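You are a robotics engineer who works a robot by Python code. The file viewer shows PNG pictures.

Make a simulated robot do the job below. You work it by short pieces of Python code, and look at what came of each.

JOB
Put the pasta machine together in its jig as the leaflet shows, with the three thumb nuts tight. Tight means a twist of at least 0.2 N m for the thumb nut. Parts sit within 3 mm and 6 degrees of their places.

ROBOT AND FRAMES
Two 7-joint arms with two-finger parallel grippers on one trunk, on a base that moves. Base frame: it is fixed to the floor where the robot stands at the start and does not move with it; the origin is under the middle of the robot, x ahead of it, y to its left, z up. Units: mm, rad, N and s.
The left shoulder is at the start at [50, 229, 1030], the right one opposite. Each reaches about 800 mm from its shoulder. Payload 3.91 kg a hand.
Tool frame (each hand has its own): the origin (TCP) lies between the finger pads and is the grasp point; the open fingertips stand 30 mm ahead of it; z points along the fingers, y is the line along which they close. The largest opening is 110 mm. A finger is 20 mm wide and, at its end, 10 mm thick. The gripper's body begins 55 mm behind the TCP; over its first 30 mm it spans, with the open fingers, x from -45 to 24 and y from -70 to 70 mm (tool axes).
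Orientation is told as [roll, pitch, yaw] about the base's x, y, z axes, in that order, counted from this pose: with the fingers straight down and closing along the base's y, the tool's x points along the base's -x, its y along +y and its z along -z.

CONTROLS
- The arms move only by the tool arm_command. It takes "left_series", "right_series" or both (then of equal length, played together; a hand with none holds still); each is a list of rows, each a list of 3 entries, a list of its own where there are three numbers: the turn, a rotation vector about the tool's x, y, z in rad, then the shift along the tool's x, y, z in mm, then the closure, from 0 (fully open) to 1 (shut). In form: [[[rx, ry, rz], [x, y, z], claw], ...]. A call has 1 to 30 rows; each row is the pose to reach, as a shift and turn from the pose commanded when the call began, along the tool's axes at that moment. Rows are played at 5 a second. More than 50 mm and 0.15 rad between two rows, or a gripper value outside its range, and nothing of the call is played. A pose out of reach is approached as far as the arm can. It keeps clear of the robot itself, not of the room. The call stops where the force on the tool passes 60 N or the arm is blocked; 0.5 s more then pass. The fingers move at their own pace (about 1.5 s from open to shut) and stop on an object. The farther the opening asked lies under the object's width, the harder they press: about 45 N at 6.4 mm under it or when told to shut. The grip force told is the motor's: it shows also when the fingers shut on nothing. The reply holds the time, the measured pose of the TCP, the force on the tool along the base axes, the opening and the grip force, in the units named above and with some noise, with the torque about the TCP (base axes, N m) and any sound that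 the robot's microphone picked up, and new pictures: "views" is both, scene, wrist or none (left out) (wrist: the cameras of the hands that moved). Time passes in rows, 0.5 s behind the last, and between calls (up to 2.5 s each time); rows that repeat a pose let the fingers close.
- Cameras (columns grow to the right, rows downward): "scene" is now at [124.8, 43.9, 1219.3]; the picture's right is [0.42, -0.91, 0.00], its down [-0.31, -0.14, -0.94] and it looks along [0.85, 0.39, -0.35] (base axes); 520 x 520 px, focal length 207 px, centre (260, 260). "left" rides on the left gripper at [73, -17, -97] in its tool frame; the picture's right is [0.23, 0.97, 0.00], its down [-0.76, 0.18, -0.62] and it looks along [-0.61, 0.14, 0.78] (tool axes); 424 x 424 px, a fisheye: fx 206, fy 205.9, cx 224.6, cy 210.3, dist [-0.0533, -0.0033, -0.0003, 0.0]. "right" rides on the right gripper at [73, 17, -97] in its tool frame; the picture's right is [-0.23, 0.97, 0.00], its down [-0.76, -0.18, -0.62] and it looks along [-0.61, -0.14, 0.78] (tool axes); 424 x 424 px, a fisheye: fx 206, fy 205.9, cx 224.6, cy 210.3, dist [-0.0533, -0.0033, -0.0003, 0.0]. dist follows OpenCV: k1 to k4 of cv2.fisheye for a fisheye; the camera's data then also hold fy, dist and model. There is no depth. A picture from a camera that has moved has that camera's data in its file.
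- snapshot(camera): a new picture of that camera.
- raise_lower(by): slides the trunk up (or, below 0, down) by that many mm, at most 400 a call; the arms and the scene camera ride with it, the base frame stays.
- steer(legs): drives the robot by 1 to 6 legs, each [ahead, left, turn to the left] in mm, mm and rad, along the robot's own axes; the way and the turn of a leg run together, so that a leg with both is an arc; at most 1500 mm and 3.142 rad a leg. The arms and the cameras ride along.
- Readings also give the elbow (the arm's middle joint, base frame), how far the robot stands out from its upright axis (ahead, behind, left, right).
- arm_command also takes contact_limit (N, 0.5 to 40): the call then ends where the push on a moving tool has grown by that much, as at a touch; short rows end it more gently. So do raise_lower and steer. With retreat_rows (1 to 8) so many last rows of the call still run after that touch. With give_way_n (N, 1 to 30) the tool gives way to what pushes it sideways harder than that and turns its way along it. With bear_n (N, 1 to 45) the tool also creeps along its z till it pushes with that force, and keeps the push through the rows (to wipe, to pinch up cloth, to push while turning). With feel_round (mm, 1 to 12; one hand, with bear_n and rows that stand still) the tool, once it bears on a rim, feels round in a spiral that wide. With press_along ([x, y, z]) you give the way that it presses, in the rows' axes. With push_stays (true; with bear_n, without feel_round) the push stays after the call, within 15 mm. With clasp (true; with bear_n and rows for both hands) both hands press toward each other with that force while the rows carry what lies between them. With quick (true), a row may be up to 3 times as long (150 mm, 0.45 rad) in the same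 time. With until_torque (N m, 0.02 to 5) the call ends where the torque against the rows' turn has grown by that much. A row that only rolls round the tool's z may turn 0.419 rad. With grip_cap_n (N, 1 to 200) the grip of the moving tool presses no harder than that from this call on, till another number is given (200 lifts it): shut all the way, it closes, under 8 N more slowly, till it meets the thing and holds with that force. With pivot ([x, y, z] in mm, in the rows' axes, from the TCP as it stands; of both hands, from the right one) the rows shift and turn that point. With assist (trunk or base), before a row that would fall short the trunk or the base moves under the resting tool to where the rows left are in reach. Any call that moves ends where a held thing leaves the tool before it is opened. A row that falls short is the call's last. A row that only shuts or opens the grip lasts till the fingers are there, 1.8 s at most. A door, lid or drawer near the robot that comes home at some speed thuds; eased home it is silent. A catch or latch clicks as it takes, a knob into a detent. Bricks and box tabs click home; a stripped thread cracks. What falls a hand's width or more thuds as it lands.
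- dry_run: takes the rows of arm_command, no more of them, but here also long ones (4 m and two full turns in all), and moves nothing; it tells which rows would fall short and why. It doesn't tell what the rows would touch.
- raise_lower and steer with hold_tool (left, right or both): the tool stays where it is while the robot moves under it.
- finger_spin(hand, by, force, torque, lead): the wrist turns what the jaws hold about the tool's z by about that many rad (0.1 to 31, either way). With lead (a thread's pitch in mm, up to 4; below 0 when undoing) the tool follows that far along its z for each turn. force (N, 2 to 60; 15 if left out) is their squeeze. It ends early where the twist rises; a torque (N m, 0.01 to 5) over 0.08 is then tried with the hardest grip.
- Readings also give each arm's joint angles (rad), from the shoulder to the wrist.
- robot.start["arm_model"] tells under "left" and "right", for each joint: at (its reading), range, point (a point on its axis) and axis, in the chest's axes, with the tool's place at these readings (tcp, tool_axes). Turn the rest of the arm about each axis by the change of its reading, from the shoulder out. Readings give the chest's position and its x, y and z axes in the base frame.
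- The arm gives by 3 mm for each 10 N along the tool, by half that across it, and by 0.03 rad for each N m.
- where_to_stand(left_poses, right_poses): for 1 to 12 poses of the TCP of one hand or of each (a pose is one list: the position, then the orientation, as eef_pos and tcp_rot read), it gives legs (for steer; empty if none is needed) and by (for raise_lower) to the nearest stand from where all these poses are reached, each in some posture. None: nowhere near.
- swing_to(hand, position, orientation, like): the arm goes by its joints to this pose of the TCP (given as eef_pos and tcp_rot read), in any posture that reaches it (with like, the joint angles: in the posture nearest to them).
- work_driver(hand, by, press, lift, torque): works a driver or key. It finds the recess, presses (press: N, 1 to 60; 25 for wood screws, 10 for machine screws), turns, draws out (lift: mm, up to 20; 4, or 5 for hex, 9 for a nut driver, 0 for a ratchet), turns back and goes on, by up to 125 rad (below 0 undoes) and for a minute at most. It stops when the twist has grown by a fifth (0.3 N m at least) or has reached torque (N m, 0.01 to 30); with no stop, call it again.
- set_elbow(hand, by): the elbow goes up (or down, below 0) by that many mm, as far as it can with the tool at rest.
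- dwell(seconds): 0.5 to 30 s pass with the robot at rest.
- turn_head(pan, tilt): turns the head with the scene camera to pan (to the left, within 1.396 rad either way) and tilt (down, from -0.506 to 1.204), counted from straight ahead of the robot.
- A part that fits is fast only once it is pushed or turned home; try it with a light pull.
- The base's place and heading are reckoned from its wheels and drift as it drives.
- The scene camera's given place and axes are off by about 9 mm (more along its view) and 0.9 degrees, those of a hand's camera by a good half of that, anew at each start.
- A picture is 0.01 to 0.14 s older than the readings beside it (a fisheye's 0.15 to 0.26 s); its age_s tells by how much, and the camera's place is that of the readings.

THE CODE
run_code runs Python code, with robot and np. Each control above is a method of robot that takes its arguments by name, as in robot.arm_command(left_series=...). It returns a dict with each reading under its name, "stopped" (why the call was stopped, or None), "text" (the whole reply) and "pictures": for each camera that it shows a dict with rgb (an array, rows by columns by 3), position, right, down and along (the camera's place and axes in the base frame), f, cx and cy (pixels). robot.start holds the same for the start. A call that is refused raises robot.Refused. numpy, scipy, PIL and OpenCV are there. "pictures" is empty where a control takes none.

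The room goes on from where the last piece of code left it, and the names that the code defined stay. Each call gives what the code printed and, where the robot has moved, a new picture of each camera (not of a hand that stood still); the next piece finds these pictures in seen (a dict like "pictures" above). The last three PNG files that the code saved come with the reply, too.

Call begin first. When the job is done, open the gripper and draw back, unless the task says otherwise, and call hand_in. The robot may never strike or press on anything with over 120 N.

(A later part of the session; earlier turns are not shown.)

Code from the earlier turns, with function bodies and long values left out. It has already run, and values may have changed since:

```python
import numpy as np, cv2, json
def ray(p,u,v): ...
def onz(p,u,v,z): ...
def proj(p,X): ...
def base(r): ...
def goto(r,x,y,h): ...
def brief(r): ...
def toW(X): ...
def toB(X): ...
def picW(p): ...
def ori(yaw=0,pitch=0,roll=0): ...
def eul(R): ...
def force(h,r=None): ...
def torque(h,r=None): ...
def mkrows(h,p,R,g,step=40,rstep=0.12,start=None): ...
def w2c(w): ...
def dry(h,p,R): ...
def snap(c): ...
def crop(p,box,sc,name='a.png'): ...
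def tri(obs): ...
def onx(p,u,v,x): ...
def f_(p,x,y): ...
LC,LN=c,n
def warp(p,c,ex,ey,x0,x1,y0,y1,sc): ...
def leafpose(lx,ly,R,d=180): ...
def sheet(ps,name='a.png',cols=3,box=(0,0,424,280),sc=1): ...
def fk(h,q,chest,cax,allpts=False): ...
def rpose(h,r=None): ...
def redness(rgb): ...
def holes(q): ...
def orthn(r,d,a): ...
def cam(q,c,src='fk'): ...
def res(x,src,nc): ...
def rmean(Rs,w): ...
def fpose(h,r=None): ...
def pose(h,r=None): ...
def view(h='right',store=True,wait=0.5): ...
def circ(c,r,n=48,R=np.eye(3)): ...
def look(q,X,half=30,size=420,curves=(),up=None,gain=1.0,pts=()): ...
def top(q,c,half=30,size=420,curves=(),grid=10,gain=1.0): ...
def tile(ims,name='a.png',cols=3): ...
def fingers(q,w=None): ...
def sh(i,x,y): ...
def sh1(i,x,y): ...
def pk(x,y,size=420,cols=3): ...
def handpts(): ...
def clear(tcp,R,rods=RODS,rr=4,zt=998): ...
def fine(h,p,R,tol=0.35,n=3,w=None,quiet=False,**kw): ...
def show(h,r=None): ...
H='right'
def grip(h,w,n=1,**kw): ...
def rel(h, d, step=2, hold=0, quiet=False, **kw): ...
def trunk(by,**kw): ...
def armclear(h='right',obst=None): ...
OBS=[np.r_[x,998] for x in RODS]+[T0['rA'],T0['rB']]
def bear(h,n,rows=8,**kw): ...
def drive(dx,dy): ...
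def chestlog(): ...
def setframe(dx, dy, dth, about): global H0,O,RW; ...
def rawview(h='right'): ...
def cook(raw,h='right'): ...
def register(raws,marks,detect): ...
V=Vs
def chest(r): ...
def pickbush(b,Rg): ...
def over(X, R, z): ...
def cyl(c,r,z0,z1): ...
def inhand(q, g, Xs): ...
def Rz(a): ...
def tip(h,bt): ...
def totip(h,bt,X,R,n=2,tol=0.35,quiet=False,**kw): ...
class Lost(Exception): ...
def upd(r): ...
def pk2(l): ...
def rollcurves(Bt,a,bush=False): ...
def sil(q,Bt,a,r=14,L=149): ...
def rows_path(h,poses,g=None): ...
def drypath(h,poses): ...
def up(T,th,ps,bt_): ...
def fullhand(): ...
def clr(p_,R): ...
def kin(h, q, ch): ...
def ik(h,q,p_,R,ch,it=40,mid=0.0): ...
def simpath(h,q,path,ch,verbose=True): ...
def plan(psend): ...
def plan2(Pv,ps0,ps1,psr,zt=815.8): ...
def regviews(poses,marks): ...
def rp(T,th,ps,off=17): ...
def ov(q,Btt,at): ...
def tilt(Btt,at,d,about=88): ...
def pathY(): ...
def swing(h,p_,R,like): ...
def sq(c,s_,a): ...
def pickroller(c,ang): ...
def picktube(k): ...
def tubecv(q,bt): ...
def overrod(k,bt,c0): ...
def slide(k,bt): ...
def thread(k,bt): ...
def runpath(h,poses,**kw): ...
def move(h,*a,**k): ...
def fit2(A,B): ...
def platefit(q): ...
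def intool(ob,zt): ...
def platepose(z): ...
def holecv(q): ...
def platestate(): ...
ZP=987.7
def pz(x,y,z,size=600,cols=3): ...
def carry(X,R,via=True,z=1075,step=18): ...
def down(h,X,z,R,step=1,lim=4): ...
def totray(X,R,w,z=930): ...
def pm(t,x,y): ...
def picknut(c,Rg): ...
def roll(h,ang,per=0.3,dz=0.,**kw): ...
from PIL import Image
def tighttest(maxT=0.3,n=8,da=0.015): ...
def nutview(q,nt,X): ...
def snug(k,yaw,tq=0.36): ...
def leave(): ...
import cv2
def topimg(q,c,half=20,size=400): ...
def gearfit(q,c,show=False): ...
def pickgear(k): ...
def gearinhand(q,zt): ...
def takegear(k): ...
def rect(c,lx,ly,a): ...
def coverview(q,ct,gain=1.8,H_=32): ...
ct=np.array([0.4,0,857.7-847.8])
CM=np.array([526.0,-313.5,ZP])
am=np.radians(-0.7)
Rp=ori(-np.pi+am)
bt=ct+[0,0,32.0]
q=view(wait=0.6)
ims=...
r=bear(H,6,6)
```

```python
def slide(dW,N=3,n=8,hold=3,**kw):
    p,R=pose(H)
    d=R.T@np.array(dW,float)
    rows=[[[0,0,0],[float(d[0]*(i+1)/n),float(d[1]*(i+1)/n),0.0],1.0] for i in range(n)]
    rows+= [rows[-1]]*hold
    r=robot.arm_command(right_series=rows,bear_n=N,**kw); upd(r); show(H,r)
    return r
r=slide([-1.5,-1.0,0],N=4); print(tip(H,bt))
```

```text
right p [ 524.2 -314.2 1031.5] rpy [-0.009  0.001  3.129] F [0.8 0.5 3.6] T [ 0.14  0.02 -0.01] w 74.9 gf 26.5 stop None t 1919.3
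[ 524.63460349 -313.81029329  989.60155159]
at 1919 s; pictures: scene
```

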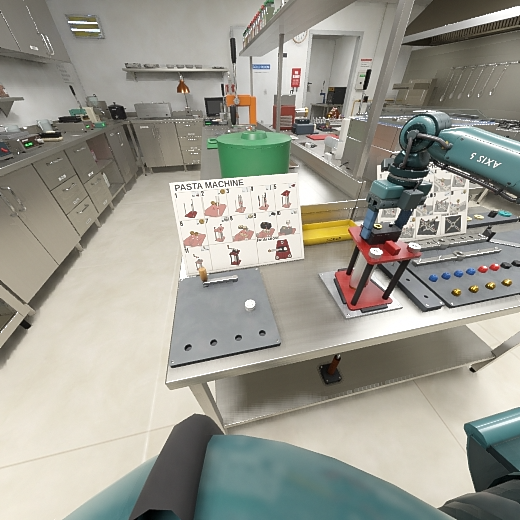

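```python
p0=pose(H)[0].copy()
for d in ([-1.5,0,0],[1.5,0,0],[1.5,0,0],[1.5,0,0]):
    r=slide(d,N=4,n=5,hold=3); print('   ',d,tip(H,bt).round(1),force(H).round(1))
    if np.linalg.norm(force(H)[:2])>9: break
```

```text
right p [ 523.8 -313.9 1031.7] rpy [-0.011  0.005  3.131] F [ 2.8 -0.4  4.6] T [ 0.2  -0.04  0.04] w 74.9 gf 26.2 stop None t 1921.1
    [-1.5, 0, 0] [ 524.4 -313.5  989.8] [ 2.8 -0.4  4.6]
right p [ 523.9 -314.3 1031.4] rpy [-0.008 -0.001  3.129] F [0.9 1.3 2.7] T [ 0.12 -0.    0.02] w 74.9 gf 26.1 stop None t 1922.9
    [1.5, 0, 0] [ 524.3 -313.9  989.5] [0.9 1.3 2.7]
right p [ 524.9 -314.4 1031.5] rpy [-0.007 -0.001  3.129] F [-1.2  0.2  4.2] T [0.14 0.07 0.03] w 74.9 gf 25.9 stop None t 1924.7
    [1.5, 0, 0] [ 525.3 -314.1  989.6] [-1.2  0.2  4.2]
right p [ 525.5 -314.7 1031.2] rpy [-0.01  -0.004  3.126] F [-3.9  1.7  3.1] T [ 0.21  0.06 -0.08] w 74.9 gf 26.3 stop None t 1926.5
    [1.5, 0, 0] [ 525.8 -314.3  989.3] [-3.9  1.7  3.1]
at 1927 s; pictures: scene
```

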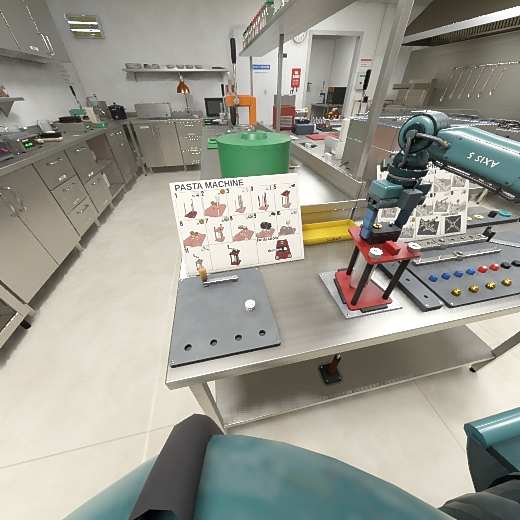

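```python
r=slide([-1.2,0.5,0],N=4,n=5,hold=3); print(tip(H,bt).round(1),force(H).round(1))
grip(H,90,3)
rel(H,[0,0,40],step=5)
LK=[];ims=[];QS=[]
move(H,[526,-313,1085],Rp,quiet=True)
move(H,[526,-313,1085],ori(-1.571),rstep=0.14,w=30,quiet=True)
Xc=np.array([525.5,-313.6,1020])
Rv=ori(-1.571); move(H,over(Xc,Rv,1075),Rv); q=view(wait=0.8); QS.append(q)
ims.append(top(q,Xc,55,600,curves=[rect([526,-313.5,1020],45.5,75.5,am)],grid=10,gain=1.5))
tile(ims,'a.png',2)
```

```text
right p [ 525.2 -314.9 1031.3] rpy [-0.003 -0.001  3.123] F [ 0.4 -0.1  4.1] T [ 0.16  0.01 -0.02] w 74.9 gf 26.1 stop None t 1928.3
[ 525.5 -314.7  989.4] [ 0.4 -0.1  4.1]
right p [ 525.2 -314.4 1031.5] rpy [-0.004 -0.     3.122] F [0.7 0.6 0.6] T [-0.01 -0.    0.  ] w 90.3 gf 0.0 stop None t 1929.7
right p [ 524.9 -313.2 1070. ] rpy [-0.004 -0.003  3.124] F [-0.4 -0.1  0.8] T [-0.01  0.01 -0.03] w 90.3 gf 0.2 stop None t 1931.7
right p [ 514.3 -381.4 1077.2] rpy [-0.     0.003 -1.564] F [-0.5  0.4  0.6] T [ 0.02 -0.    0.  ] w 30.2 gf 0.0 stop None t 1935.8
at 1937 s; pictures: scene, right, a.png
```

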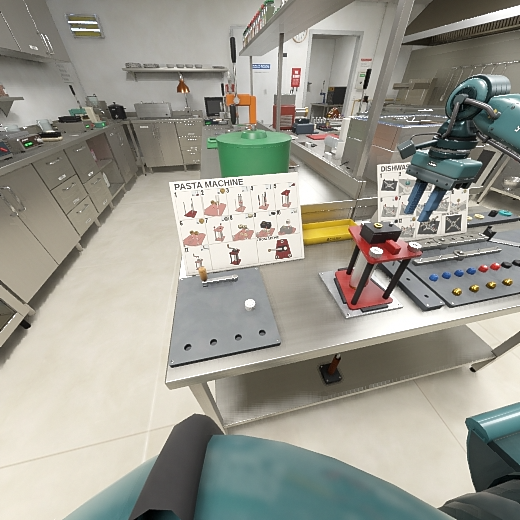

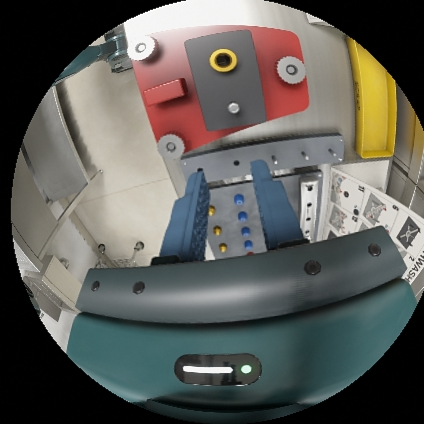

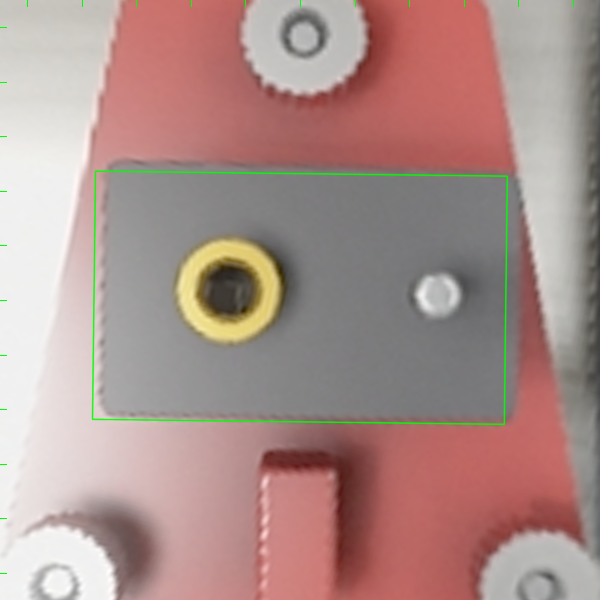

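```python
from scipy.spatial.transform import Rotation as Rot
def tilted(yaw,th):
    # tool z leans away from the camera side by th
    R=ori(yaw); return R@Rot.from_rotvec([0,-th,0]).as_matrix()
Rt=tilted(-4.712,np.radians(50)); print(Rt.round(2))
p,R=pose(H)
print(drypath(H,[([520,-400,1085],ori(-3.1)),([520,-400,1085],ori(-4.712)),([526,-400,1075],Rt),([526,-395,1040],Rt)])['text'] if True else '')
print(OBS)
```

```text
[[ 0.   -1.   -0.  ]
 [-0.64 -0.    0.77]
 [-0.77  0.   -0.64]]
Traceback (most recent call last):
  File "code174", line 8, in <module>
    print(drypath(H,[([520,-400,1085],ori(-3.1)),([520,-400,1085],ori(-4.712)),([526,-400,1075],Rt),([526,-395,1040],Rt)])['text'] if True else '')
          ~~~~~~~~~~~~~~~~~~~~~~~~~~~~~~~~~~~~~~~~~~~~~~~~~~~~~~~~~~~~~~~~~~~~~~~~~~~~~~~~~~~~~~~~~~~~~~~~~~~~~~~~~~~~~~~~^^^^^^^^
TypeError: string indices must be integers, not 'str'
at 1937 s; pictures: scene
```

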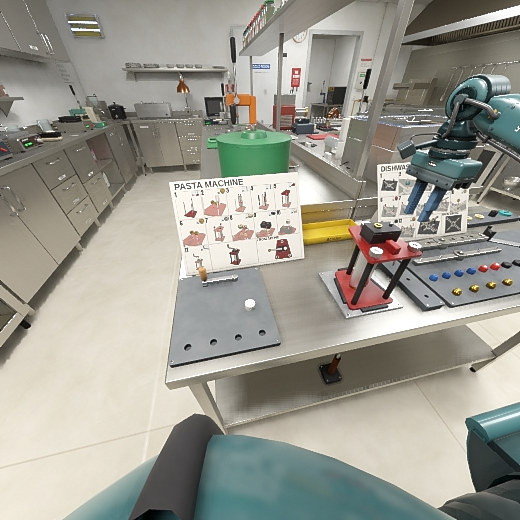

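```python
print(drypath(H,[([520,-400,1085],ori(-3.1)),([520,-400,1085],ori(-4.712)),([526,-410,1075],Rt),([526,-400,1040],Rt)]))
print(OBS)
print(np.array([526,-400,1040])+Rt@np.array([78,18,-100]), np.array([526,-400,1040])+Rt@np.array([0,0,30]))
```

```text
right hand would fall short: row 2, 3, 4 (row 2: joint 7 at its end (1 is at the shoulder); short by 1.0 mm and 1.623 rad; another posture of the arm reaches the last pose; with assist the robot looks for a place from which the rows are in reach)
[array([ 465. , -262.2,  998. ]), array([ 464.8, -362.8,  998. ]), array([ 579., -313.,  998.]), array([ 442.6064458 , -477.27689514, 1000.98185299]), array([ 509.59672392, -478.94291802, 1004.12039776])]
[ 508.04930146 -526.74886993 1044.52729441] [ 525.99106071 -377.01866845 1020.71637171]
at 1937 s; pictures: scene
```

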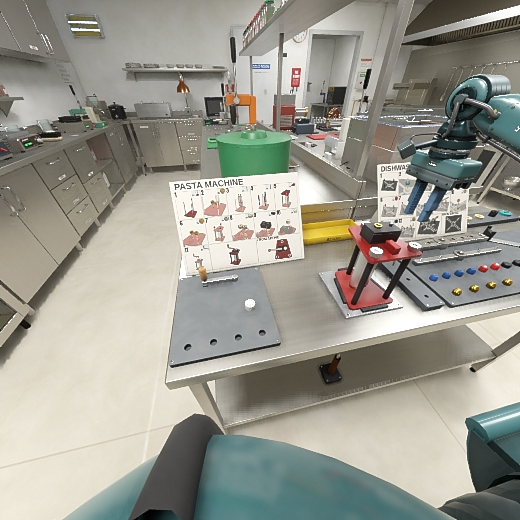

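```python
move(H,[520,-400,1085],ori(-3.1),rstep=0.14,quiet=True)
move(H,[520,-400,1085],ori(-4.712),rstep=0.14)
t=drypath(H,[([526,-410,1075],Rt),([526,-400,1040],Rt)]); print(t)
if 'every row' in t:
    move(H,[526,-410,1075],Rt,rstep=0.1,contact_limit=8)
    armclear(obst=OBS[:3])
    move(H,[526,-402,1042],Rt,step=8,contact_limit=5)
    armclear(obst=OBS[:3])
    q=view(wait=1.0); QS.append(q)
    LK=[]
    Xc=np.array([526,-351,995])
    ims=[look(q,Xc,45,900,gain=1.3)]
    tile(ims,'a.png',1)
```

```text
right p [ 519.8 -401.1 1083.6] rpy [0.002 0.007 1.57 ] F [-0.  -0.2  0. ] T [-0.01 -0.   -0.03] w 30.2 gf 0.1 stop None t 1942.0
right hand would fall short: row 1 (row 1: joint 6 at its end (1 is at the shoulder); short by 2.0 mm and 0.087 rad; another posture of the arm reaches the last pose; with assist the robot looks for a place from which the rows are in reach)
at 1942 s; pictures: scene, right
```

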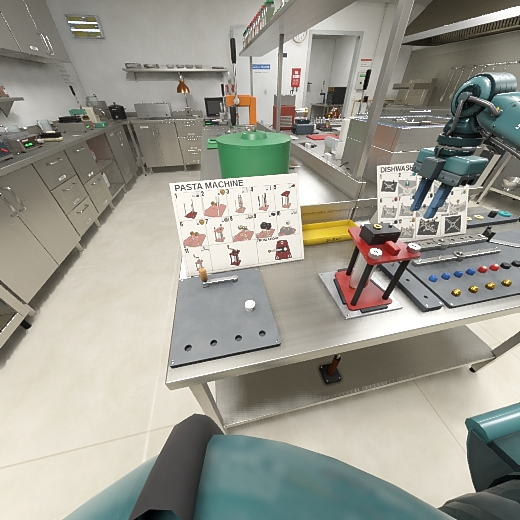

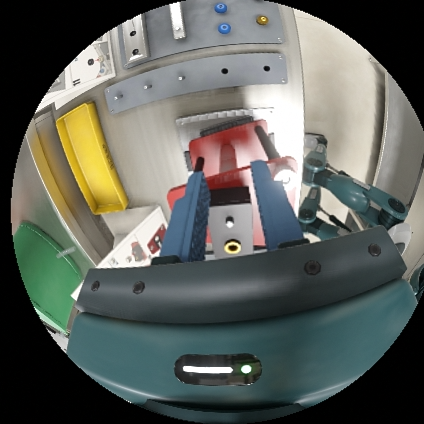

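```python
Rt=tilted(-4.712,np.radians(35))
t=drypath(H,[([526,-430,1070],Rt),([526,-425,1015],Rt)]); print(t)
if 'every row' in t:
    move(H,[526,-430,1070],Rt,rstep=0.1,w=64,quiet=True)
    armclear(obst=OBS[:3])
    move(H,[526,-425,1015],Rt,step=8,contact_limit=5)
    armclear(obst=OBS[:3])
    q=view(wait=1.0); QS.append(q)
    LK=[]
    Xc=np.array([520,-351,1000])
    ims=[look(q,Xc,70,1000,gain=1.2)]
    tile(ims,'a.png',1)
```

```text
every row is in reach
elbow [ 286. -365. 1179.] wrist [ 527. -538. 1227.] dist [269, 228, 301]
right p [ 524.5 -423.8 1015.5] rpy [-0.002 -0.612  1.575] F [ 0.3  0.3 -0.3] T [-0.02  0.01 -0.04] w 64.4 gf 0.1 stop None t 1946.6
elbow [ 261. -388. 1153.] wrist [ 524. -532. 1172.] dist [264, 204, 277]
at 1948 s; pictures: scene, right, a.png
```

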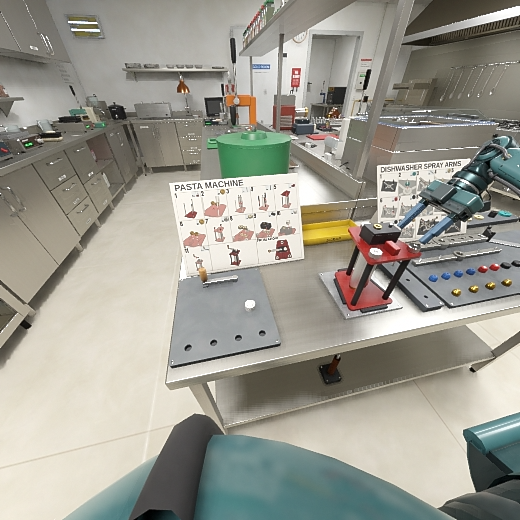

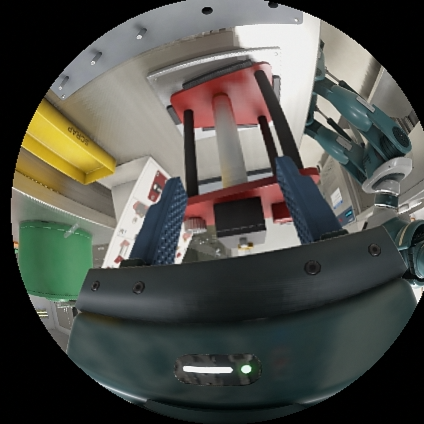

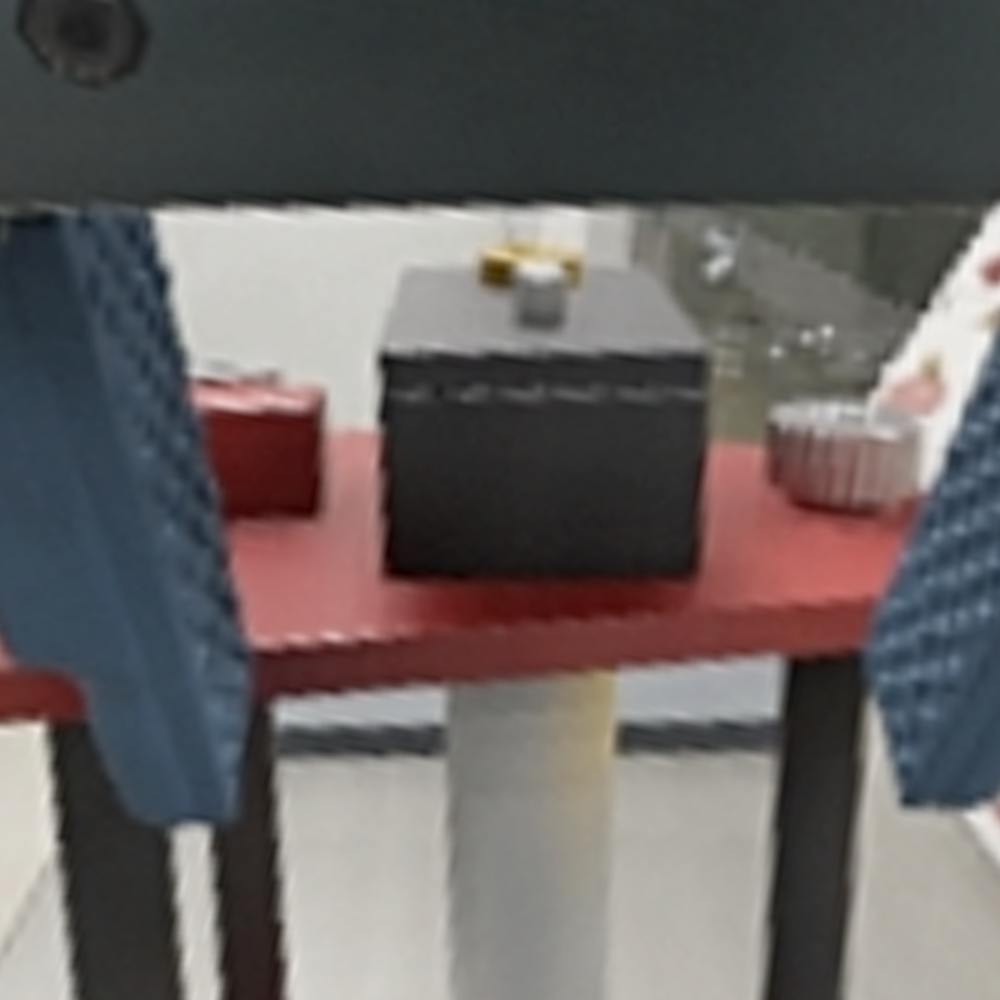

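```python
LK=[]
cc=[526.3,-315.0]
cur=[rect(cc+[ZP],45.5,75.5,np.radians(-1.5)),rect(cc+[ZP+32],45.5,75.5,np.radians(-1.5)),circ([579.2,-314.2,ZP+15.1],12.7),rect([474.5,-313,ZP],33,16,0)]
ims=[look(q,np.array([530,-351,1000]),55,1200,curves=cur,gain=1.3)]
tile(ims,'a.png',1)
```

```text
at 1948 s; pictures: a.png
```

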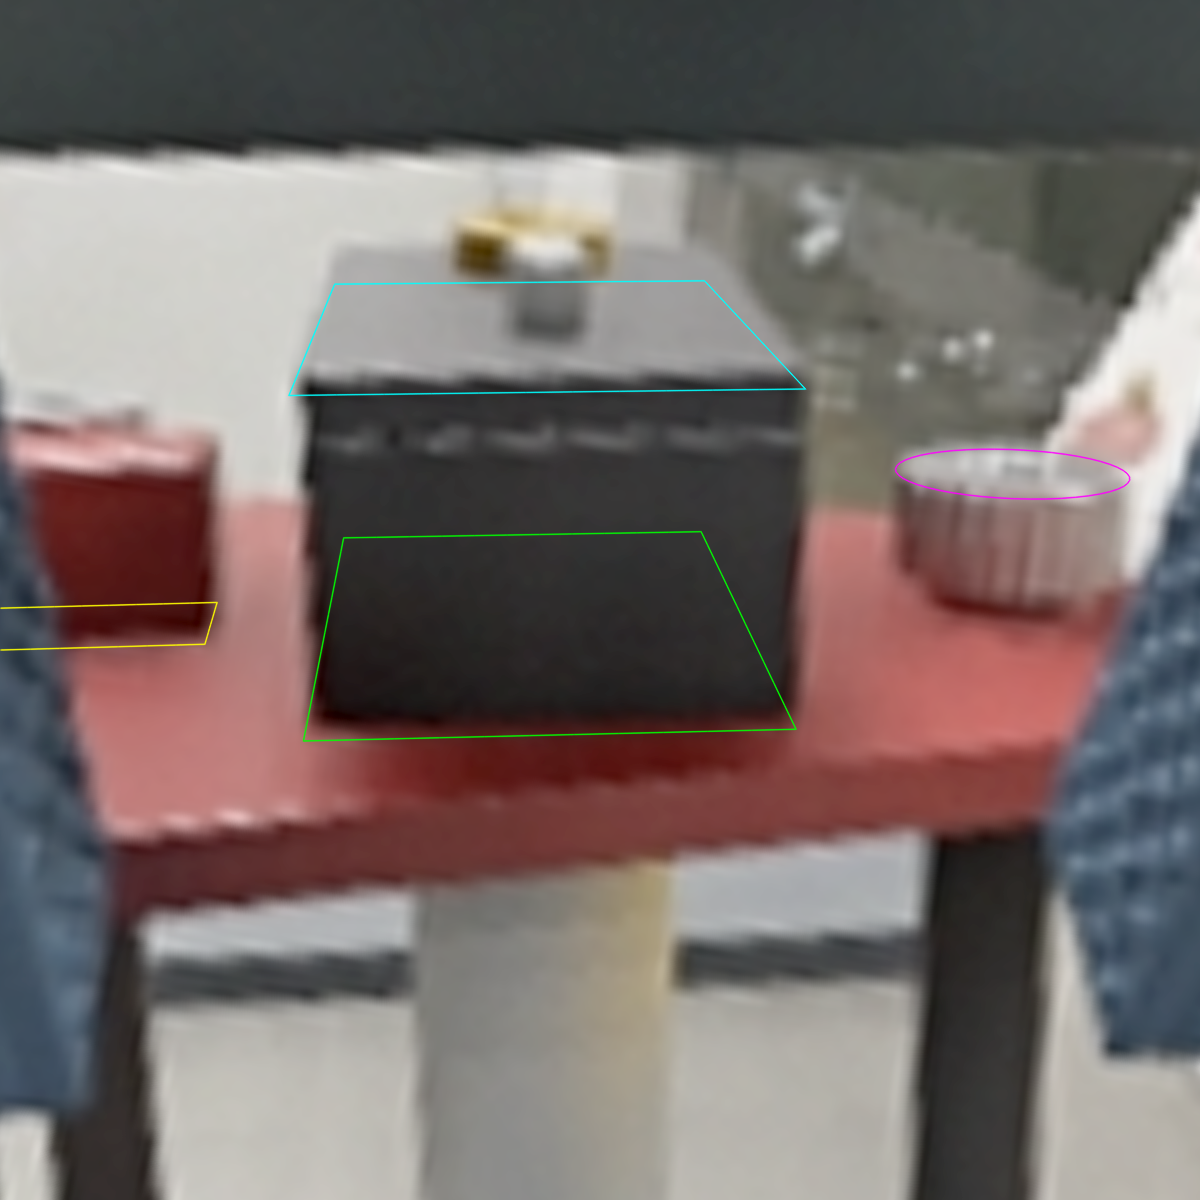

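```python
move(H,[526,-430,1070],Rt,step=12,quiet=True)
move(H,[520,-400,1088],ori(-4.712),rstep=0.1,quiet=True)
Rp=ori(-np.pi+np.radians(-0.8))
move(H,[526,-315,1088],Rp,rstep=0.14,w=92,quiet=True)
fine(H,[526,-315,1062],Rp,step=8,quiet=True)
q=view(wait=0.6)
LK=[]
ims=[look(q,CM+[20,0,15],55,600,curves=[rect(CM,45.5,75.5,am),rect(CM+[0,0,32],45.5,75.5,am)],gain=1.3)]
r=fine(H,[526,-315,1027],Rp,step=3,contact_limit=3)
q=view(wait=0.6)
ims.append(look(q,CM+[20,0,15],55,600,curves=[rect(CM,45.5,75.5,am),rect(CM+[0,0,32],45.5,75.5,am)],gain=1.3))
tile(ims,'a.png',2)
```

```text
right p [ 525.8 -314.9 1026.6] rpy [-0.001  0.001  3.124] F [-1.4  0.3  0.8] T [ 0.01 -0.02 -0.03] w 92.4 gf 0.1 stop None t 1962.1
at 1963 s; pictures: scene, right, a.png
```

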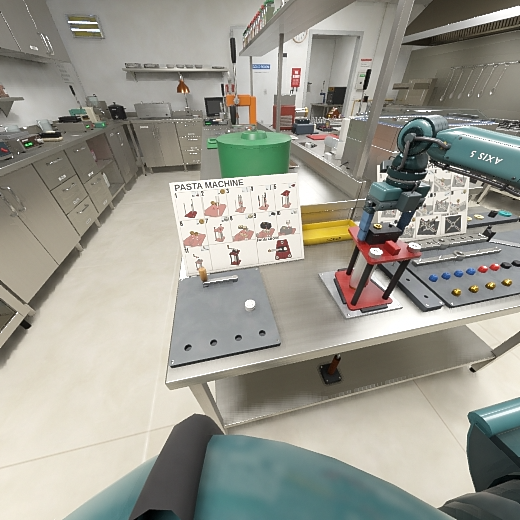

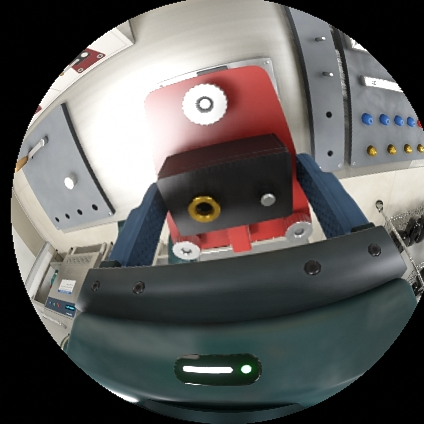

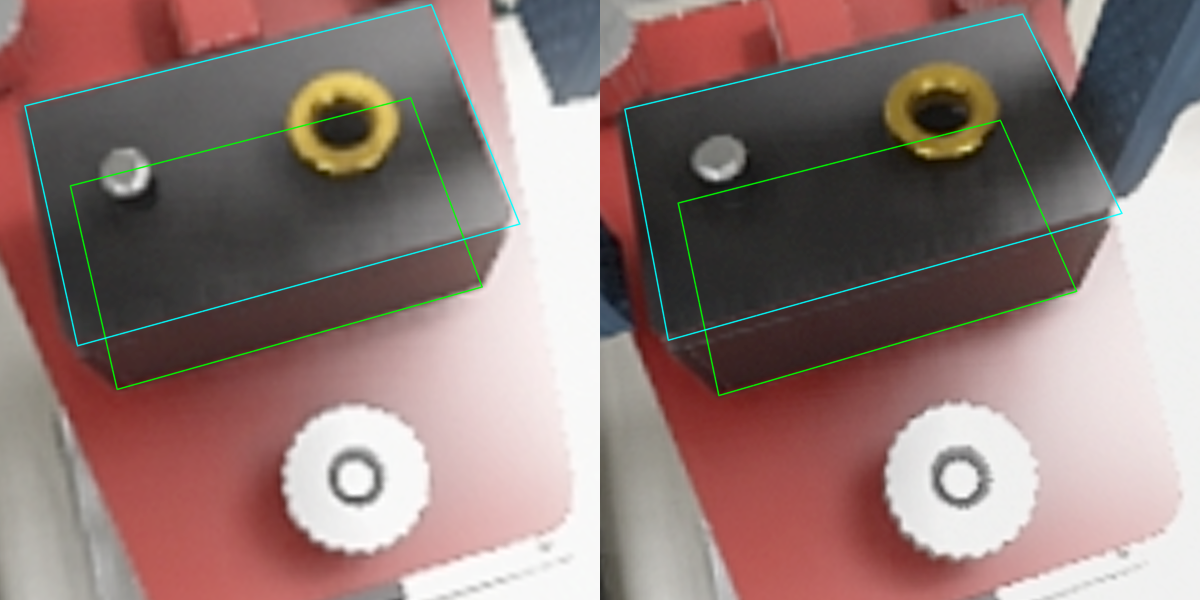

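```python
qa=V[-1]
rel(H,[0,6,0],step=2,contact_limit=2.5)
r=rel(H,[0,5,0],step=0.5,contact_limit=2.5)
q=view(wait=0.6)
LK=[]
ims=[look(x,CM+[20,0,15],55,600,curves=[rect(CM,45.5,75.5,am),rect(CM+[0,0,32],45.5,75.5,am)],gain=1.3) for x in (qa,q)]
tile(ims,'a.png',2)
```

```text
right p [ 526.1 -309.2 1026.1] rpy [-0.    -0.     3.124] F [-0.2 -0.3  0.5] T [ 0.03 -0.02 -0.03] w 92.4 gf 0.0 stop None t 1963.8
right p [ 525.7 -304.8 1026.5] rpy [-0.002 -0.001  3.125] F [-0.4 -0.4 -1. ] T [ 0.02  0.01 -0.02] w 92.4 gf 0.1 stop None t 1966.0
at 1967 s; pictures: scene, right, a.png
```

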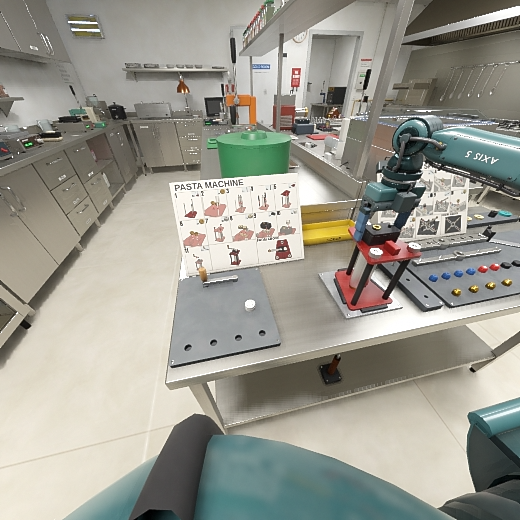

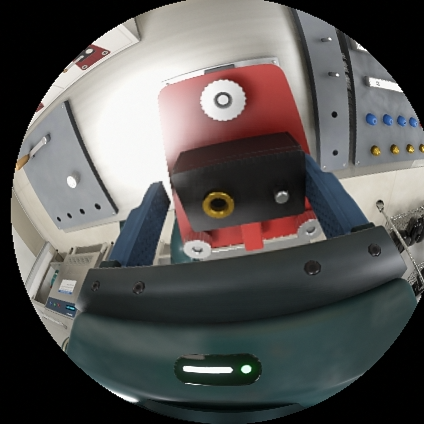

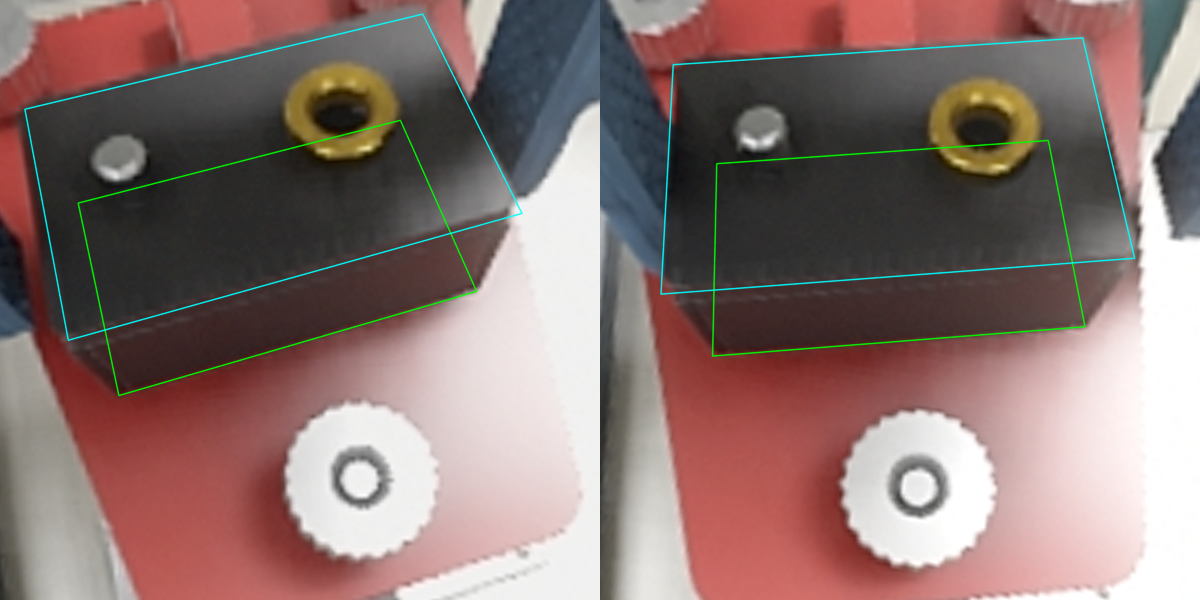

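```python
r=rel(H,[0,2.5,0],step=0.25,contact_limit=2.5)
qa=view(wait=0.6); print(force(H))
p=pose(H)[0]
move(H,[526,-319.5,1026.5],Rp,step=3,quiet=True)
r=rel(H,[0,-5,0],step=0.33,contact_limit=2.5)
q=view(wait=0.6); print(force(H))
LK=[]
ims=[look(x,CM+[20,0,15],55,600,curves=[rect(CM,45.5,75.5,am),rect(CM+[0,0,32],45.5,75.5,am)],gain=1.3) for x in (qa,q)]
tile(ims,'a.png',2)
```

```text
right p [ 525.3 -304.1 1026.6] rpy [-0.002  0.     3.125] F [-0.  -1.5  0.6] T [-0.03 -0.02  0.02] w 92.5 gf 0.6 stop stopped in row 10 (right hand): the force on the tool changed by as much as was asked; the commanded pose now lies on the row's line, as far along as the tool got t 1969.1
    ["stopped in row 10 (right hand): the force on the tool changed by as much as was asked; the commanded pose now lies on the row's line, as far along as the tool got"]
[-0.14864294 -1.51917915  0.4       ]
right p [ 526.7 -321.8 1026.5] rpy [-0.001 -0.     3.133] F [-0.4  1.1  0. ] T [0.05 0.02 0.  ] w 92.2 gf 0.6 stop stopped in row 14 (right hand): the force on the tool changed by as much as was asked; the commanded pose now lies on the row's line, as far along as the tool got t 1974.5
    ["stopped in row 14 (right hand): the force on the tool changed by as much as was asked; the commanded pose now lies on the row's line, as far along as the tool got"]
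[-0.7112294   1.54407019  0.6       ]
at 1975 s; pictures: scene, right, a.png
```

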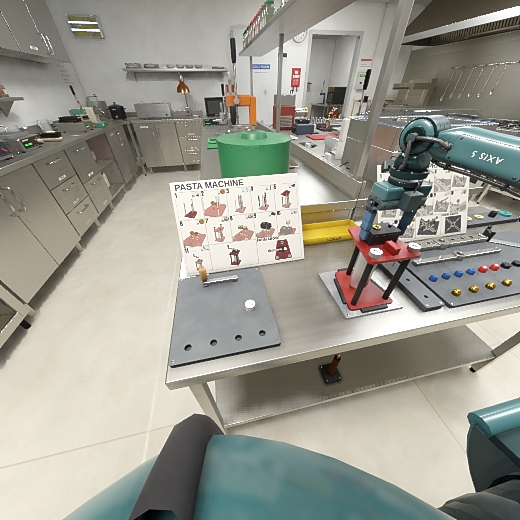

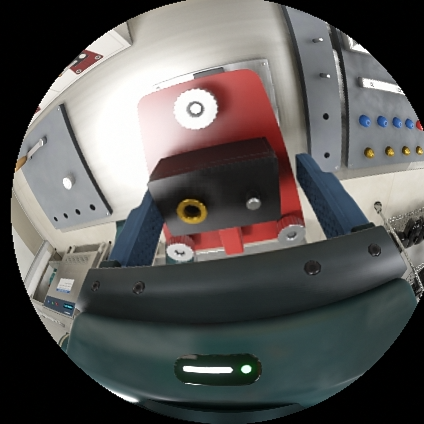

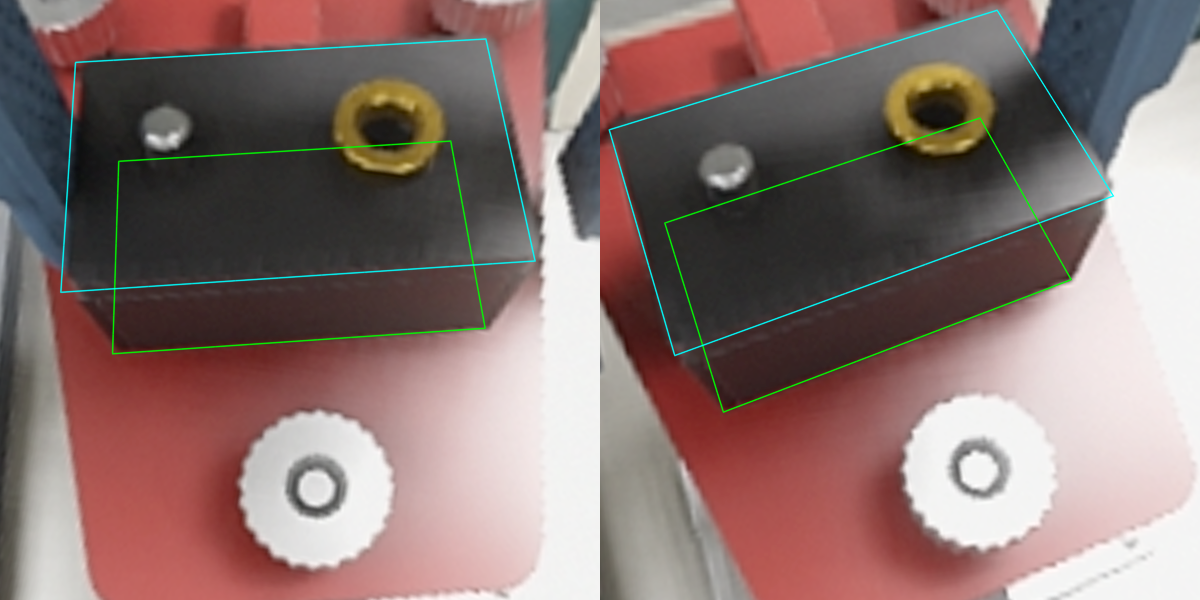

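```python
move(H,[525.8,-313.0,1029],Rp,step=3,quiet=True)
fine(H,[525.8,-313.0,1029],Rp,tol=0.3)
grip(H,0,3,grip_cap_n=200)
for N in (8,20):
    r=bear(H,N,8); print(N,pose(H)[0].round(1))
q=view(wait=0.5)
r=bear(H,1,8)
z0=pose(H)[0][2]
for i in range(3):
    r=rel(H,[0,0,0.8],step=0.4,hold=2,contact_limit=5)
    if pose(H)[0][2]-z0>1.2: break
```

```text
right p [ 525.5 -313.7 1029.7] rpy [-0.001 -0.001  3.126] F [-0.5 -0.2  0.7] T [-0.    0.03  0.  ] w 92.1 gf 0.1 stop None t 1977.9
right p [ 525.7 -313.2 1029.5] rpy [-0.003 -0.001  3.126] F [0.1 0.6 0.1] T [0.02 0.01 0.01] w 75.0 gf 44.6 stop None t 1979.1
['heard: snap']
right p [ 525.7 -312.9 1028.7] rpy [-0.001 -0.002  3.127] F [-1.6  1.1  9.1] T [-0.07  0.13 -0.01] w 75.0 gf 44.9 stop None t 1980.9
    ['heard: snap']
8 [ 525.7 -312.9 1028.7]
right p [ 526.1 -313.9 1028.7] rpy [-0.    -0.001  3.125] F [-3.  -2.  19.3] T [-0.1   0.3  -0.03] w 75.0 gf 45.2 stop None t 1982.9
20 [ 526.1 -313.9 1028.7]
right p [ 525.4 -312.7 1028.7] rpy [-0.001 -0.002  3.126] F [-2.8  3.5  1.5] T [-0.09 -0.02  0.  ] w 75.0 gf 44.9 stop None t 1985.2
right p [ 525.4 -312.7 1028.7] rpy [-0.001 -0.002  3.126] F [-2.   3.4  1. ] T [-0.05 -0.04 -0.01] w 75.0 gf 45.0 stop None t 1986.2
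right p [ 525.4 -312.7 1028.6] rpy [-0.001 -0.002  3.126] F [-2.6  3.1 -0.2] T [-0.07 -0.05 -0.04] w 75.0 gf 44.5 stop None t 1987.2
right p [ 525.1 -312.7 1028.9] rpy [-0.001 -0.001  3.126] F [-0.4  2.4 -2.2] T [ 0.   -0.03 -0.01] w 75.0 gf 44.2 stop None t 1988.2
at 1988 s; pictures: scene, right
```

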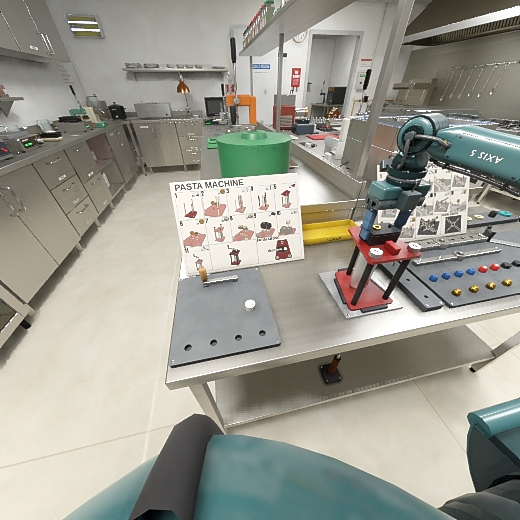

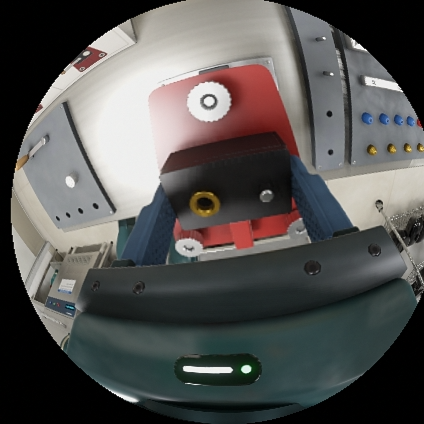

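```python
rel(H,[0,0,-0.5],step=0.5)
grip(H,92,3)
rel(H,[0,0,45],step=6)
move(H,[526,-313,1088],Rp,quiet=True)
LK=[];ims=[];QV=[]
Xs=np.array([526,-334,1029.5]); Xk=np.array([526,-298,1027])
def vv(X,yaw,z):
    Rv=ori(yaw); move(H,over(np.array(X,float),Rv,z),Rv,rstep=0.14,w=40,quiet=True); q=view(wait=1.0); QV.append(q); return q
vv([526,-316,1027],-3.1,1075)
vv([526,-316,1027],-1.571,1075)
move(H,[526,-300,1075],ori(-1.571),quiet=True); QV.append(view(wait=1.0))
vv([526,-316,1027],-0.15,1075)
for q in QV:
    ims.append(look(q,Xk,16,400,gain=1.0)); ims.append(look(q,Xs,16,400,gain=1.0))
tile(ims,'a.png',4)
```

```text
right p [ 525.  -312.7 1028.9] rpy [-0.001 -0.001  3.126] F [-0.1  3.5  0.7] T [-0.07 -0.05  0.03] w 75.0 gf 45.4 stop None t 1988.5
right p [ 526.  -314.4 1029.9] rpy [-0.    -0.     3.125] F [0.7 0.2 1.1] T [-0.    0.01  0.  ] w 92.1 gf 0.0 stop None t 1989.7
right p [ 525.6 -313.2 1076. ] rpy [-0.001 -0.001  3.126] F [-0.1  0.1  0. ] T [-0.    0.01  0.01] w 92.1 gf 0.3 stop None t 1991.7
at 2003 s; pictures: scene, right, a.png
```

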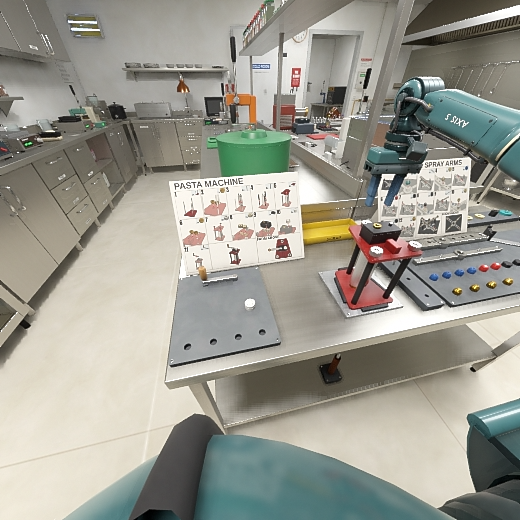

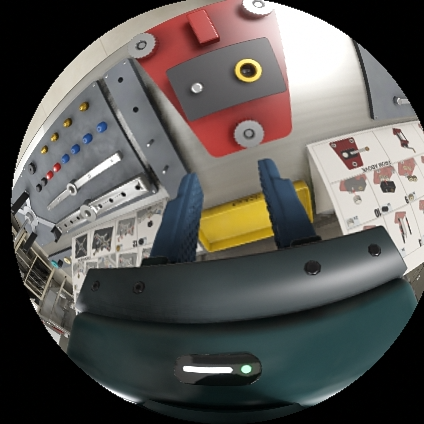

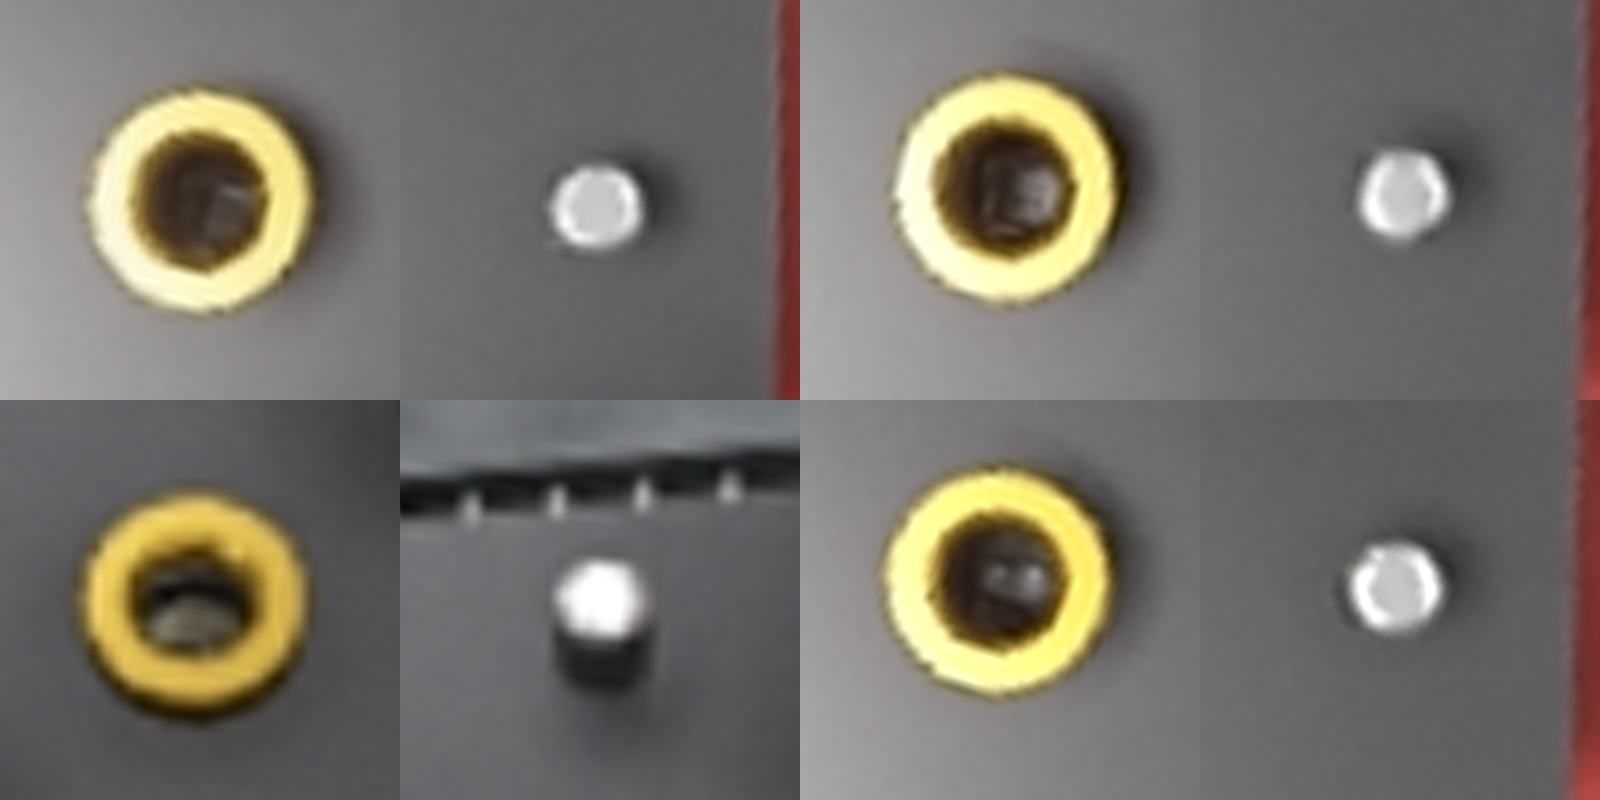

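```python
sock=tri([pk(x,y,400,4) for x,y in [(202,201),(1008,188),(195,601),(998,582)]]); print(sock)
stud=tri([pk(x,y,400,4) for x,y in [(597,207),(1404,194),(603,601),(1396,588)]]); print(stud)
print(LC,LN)
```

```text
(array([ 526.67646404, -298.16310465, 1026.64337279]), [1.0, 0.7, 0.4, 1.2])
(array([ 526.163475  , -333.9098477 , 1029.48598688]), [1.0, 0.8, 0.5, 1.2])
[750.53359627 -40.42873976 918.58209281] [-0.86072431  0.03754943  0.50768465]
at 2003 s; pictures: none, as the robot has not moved
```

```python
SOCK=np.array([526.4,-298.2,1026.7]); STUD=np.array([526.1,-334.0,1029.5])
LNn=LN/np.linalg.norm(LN); Lr=np.cross([0,0,1],LNn); Lr/=np.linalg.norm(Lr); Lu=np.cross(LNn,Lr)
print(Lr,Lu)
def projq(q,P):
    d=P-np.array(q['position']); x=d@np.array(q['right']); y=d@np.array(q['down']); z=d@np.array(q['along'])
    r=np.hypot(x,y); th=np.arctan2(r,z); k=q['dist']
    thd=th*(1+k[0]*th**2+k[1]*th**4+k[2]*th**6+k[3]*th**8)
    return q['cx']+q['f']*thd*x/r, q['cy']+q['fy']*thd*y/r, th
def leaf(q,u0,u1,v0,v1,s=3):
    U,Vv=np.meshgrid(np.arange(u0,u1,1/s),np.arange(v1,v0,-1/s))
    P=LC+U[...,None]*Lr+Vv[...,None]*Lu
    u,v,th=projq(q,P)
    return Image.fromarray(cv2.remap(q['rgb'],u.astype(np.float32),v.astype(np.float32),cv2.INTER_CUBIC))
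T_=LC+60*Lr-80*Lu
L=[]
for i,q in enumerate(V):
    u,v,th=projq(q,T_); d=T_-np.array(q['position'])
    if th<0.9 and v<245: L.append((np.linalg.norm(d)/max(0.2,abs(d@LNn)/np.linalg.norm(d))**0.5,i,round(u),round(v)))
print(sorted(L)[:8])
i=sorted(L)[0][1]
leaf(V[i],-200,200,-150,150,3).save('a.png')
```

```text
[-0.04358393 -0.99904977  0.        ] [ 0.50720223 -0.02212689  0.86154298]
[(np.float64(293.52713131290074), 10, 375, 239), (np.float64(327.83895900007127), 123, 394, 232), (np.float64(333.5011054010611), 27, 348, 213), (np.float64(363.87465654617165), 12, 256, 236), (np.float64(379.3851220552561), 52, 327, 119), (np.float64(382.4286591861286), 57, 388, 180), (np.float64(447.409885944414), 133, 362, 168), (np.float64(454.80719182591804), 51, 341, 184)]
at 2003 s; pictures: a.png
```

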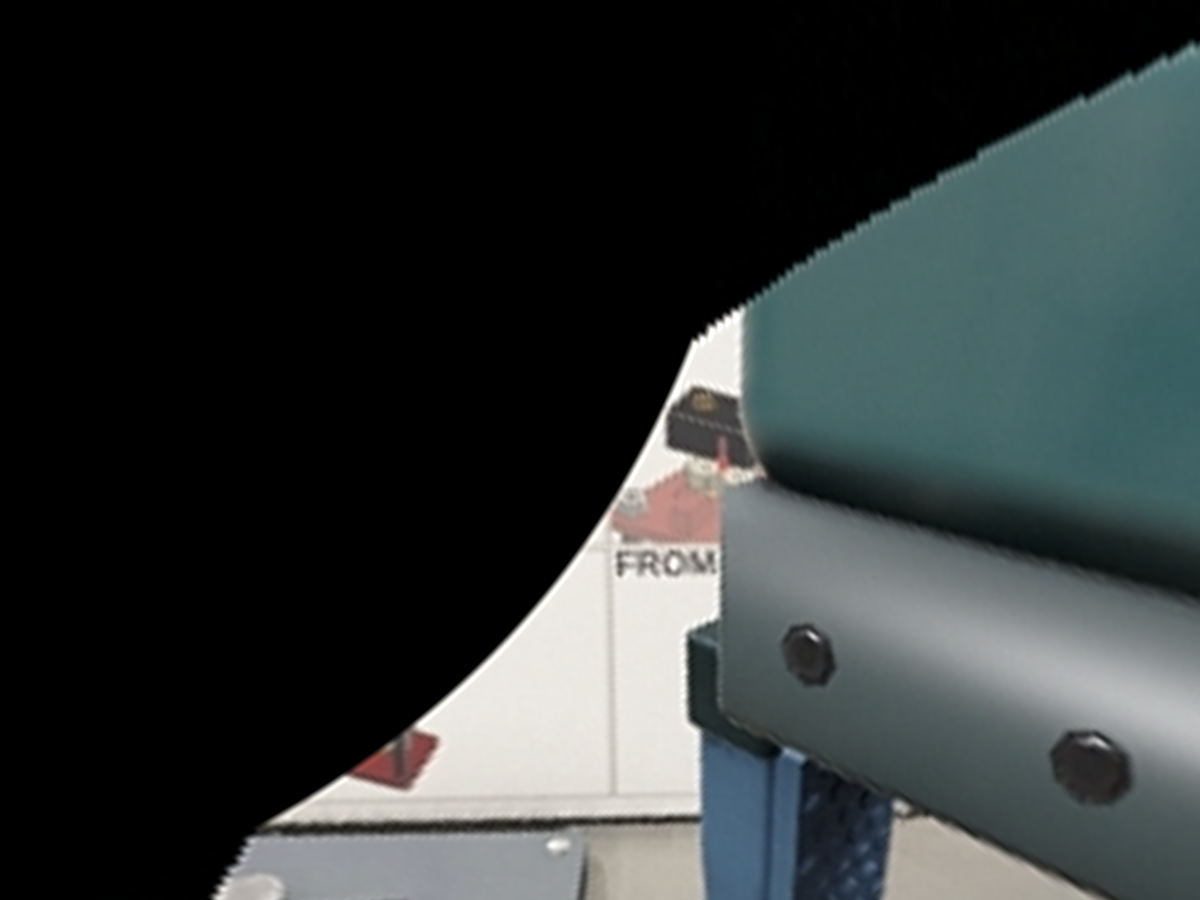

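```python
OBS=[np.array([465,-263,1003.]),np.array([465,-363,1003.]),np.array([526,-313,1035.])]+OBS[3:]
p,R=pose(H)
move(H,[p[0],p[1],1090],R,quiet=True)
move(H,[560,-100,1090],ori(-0.15),step=30,quiet=True)
Rl=tilted(-0.1,np.radians(48))
P1=[([640,-120,1050],Rl),([715,-125,1020],Rl),([672,-100,950],Rl)]
t=drypath(H,P1); print(t)
QL=[]
if 'every row' in t:
    move(H,*P1[0],rstep=0.1,quiet=True); armclear(obst=OBS[:3])
    move(H,*P1[1],step=12,contact_limit=5); armclear(obst=OBS[:3]); QL.append(view(wait=0.8))
    move(H,*P1[2],step=10,contact_limit=5); armclear(obst=OBS[:3]); QL.append(view(wait=0.8))
    leaf(QL[0],-90,150,-40,60,5).save('a.png'); leaf(QL[1],-90,150,-120,-20,5).save('b.png')
```

```text
every row is in reach
elbow [ 311. -340. 1176.] wrist [ 499. -106. 1177.] dist [188, 220, 207]
right p [ 715.9 -126.2 1018.7] rpy [ 0.    -0.831 -0.103] F [ 0.6 -0.3 -0.4] T [-0.02  0.02 -0.02] w 40.3 gf 0.1 stop None t 2011.9
elbow [ 343. -302. 1159.] wrist [ 575. -112. 1147.] dist [158, 198, 172]
right p [671.5 -99.5 950.6] rpy [-0.002 -0.841 -0.104] F [ 0.2  0.1 -0.3] T [ 0.01  0.   -0.01] w 40.3 gf 0.0 stop None t 2016.5
elbow [ 339. -310. 1130.] wrist [ 530.  -84. 1078.] dist [123, 175, 162]
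at 2017 s; pictures: scene, right, a.png, b.png
```

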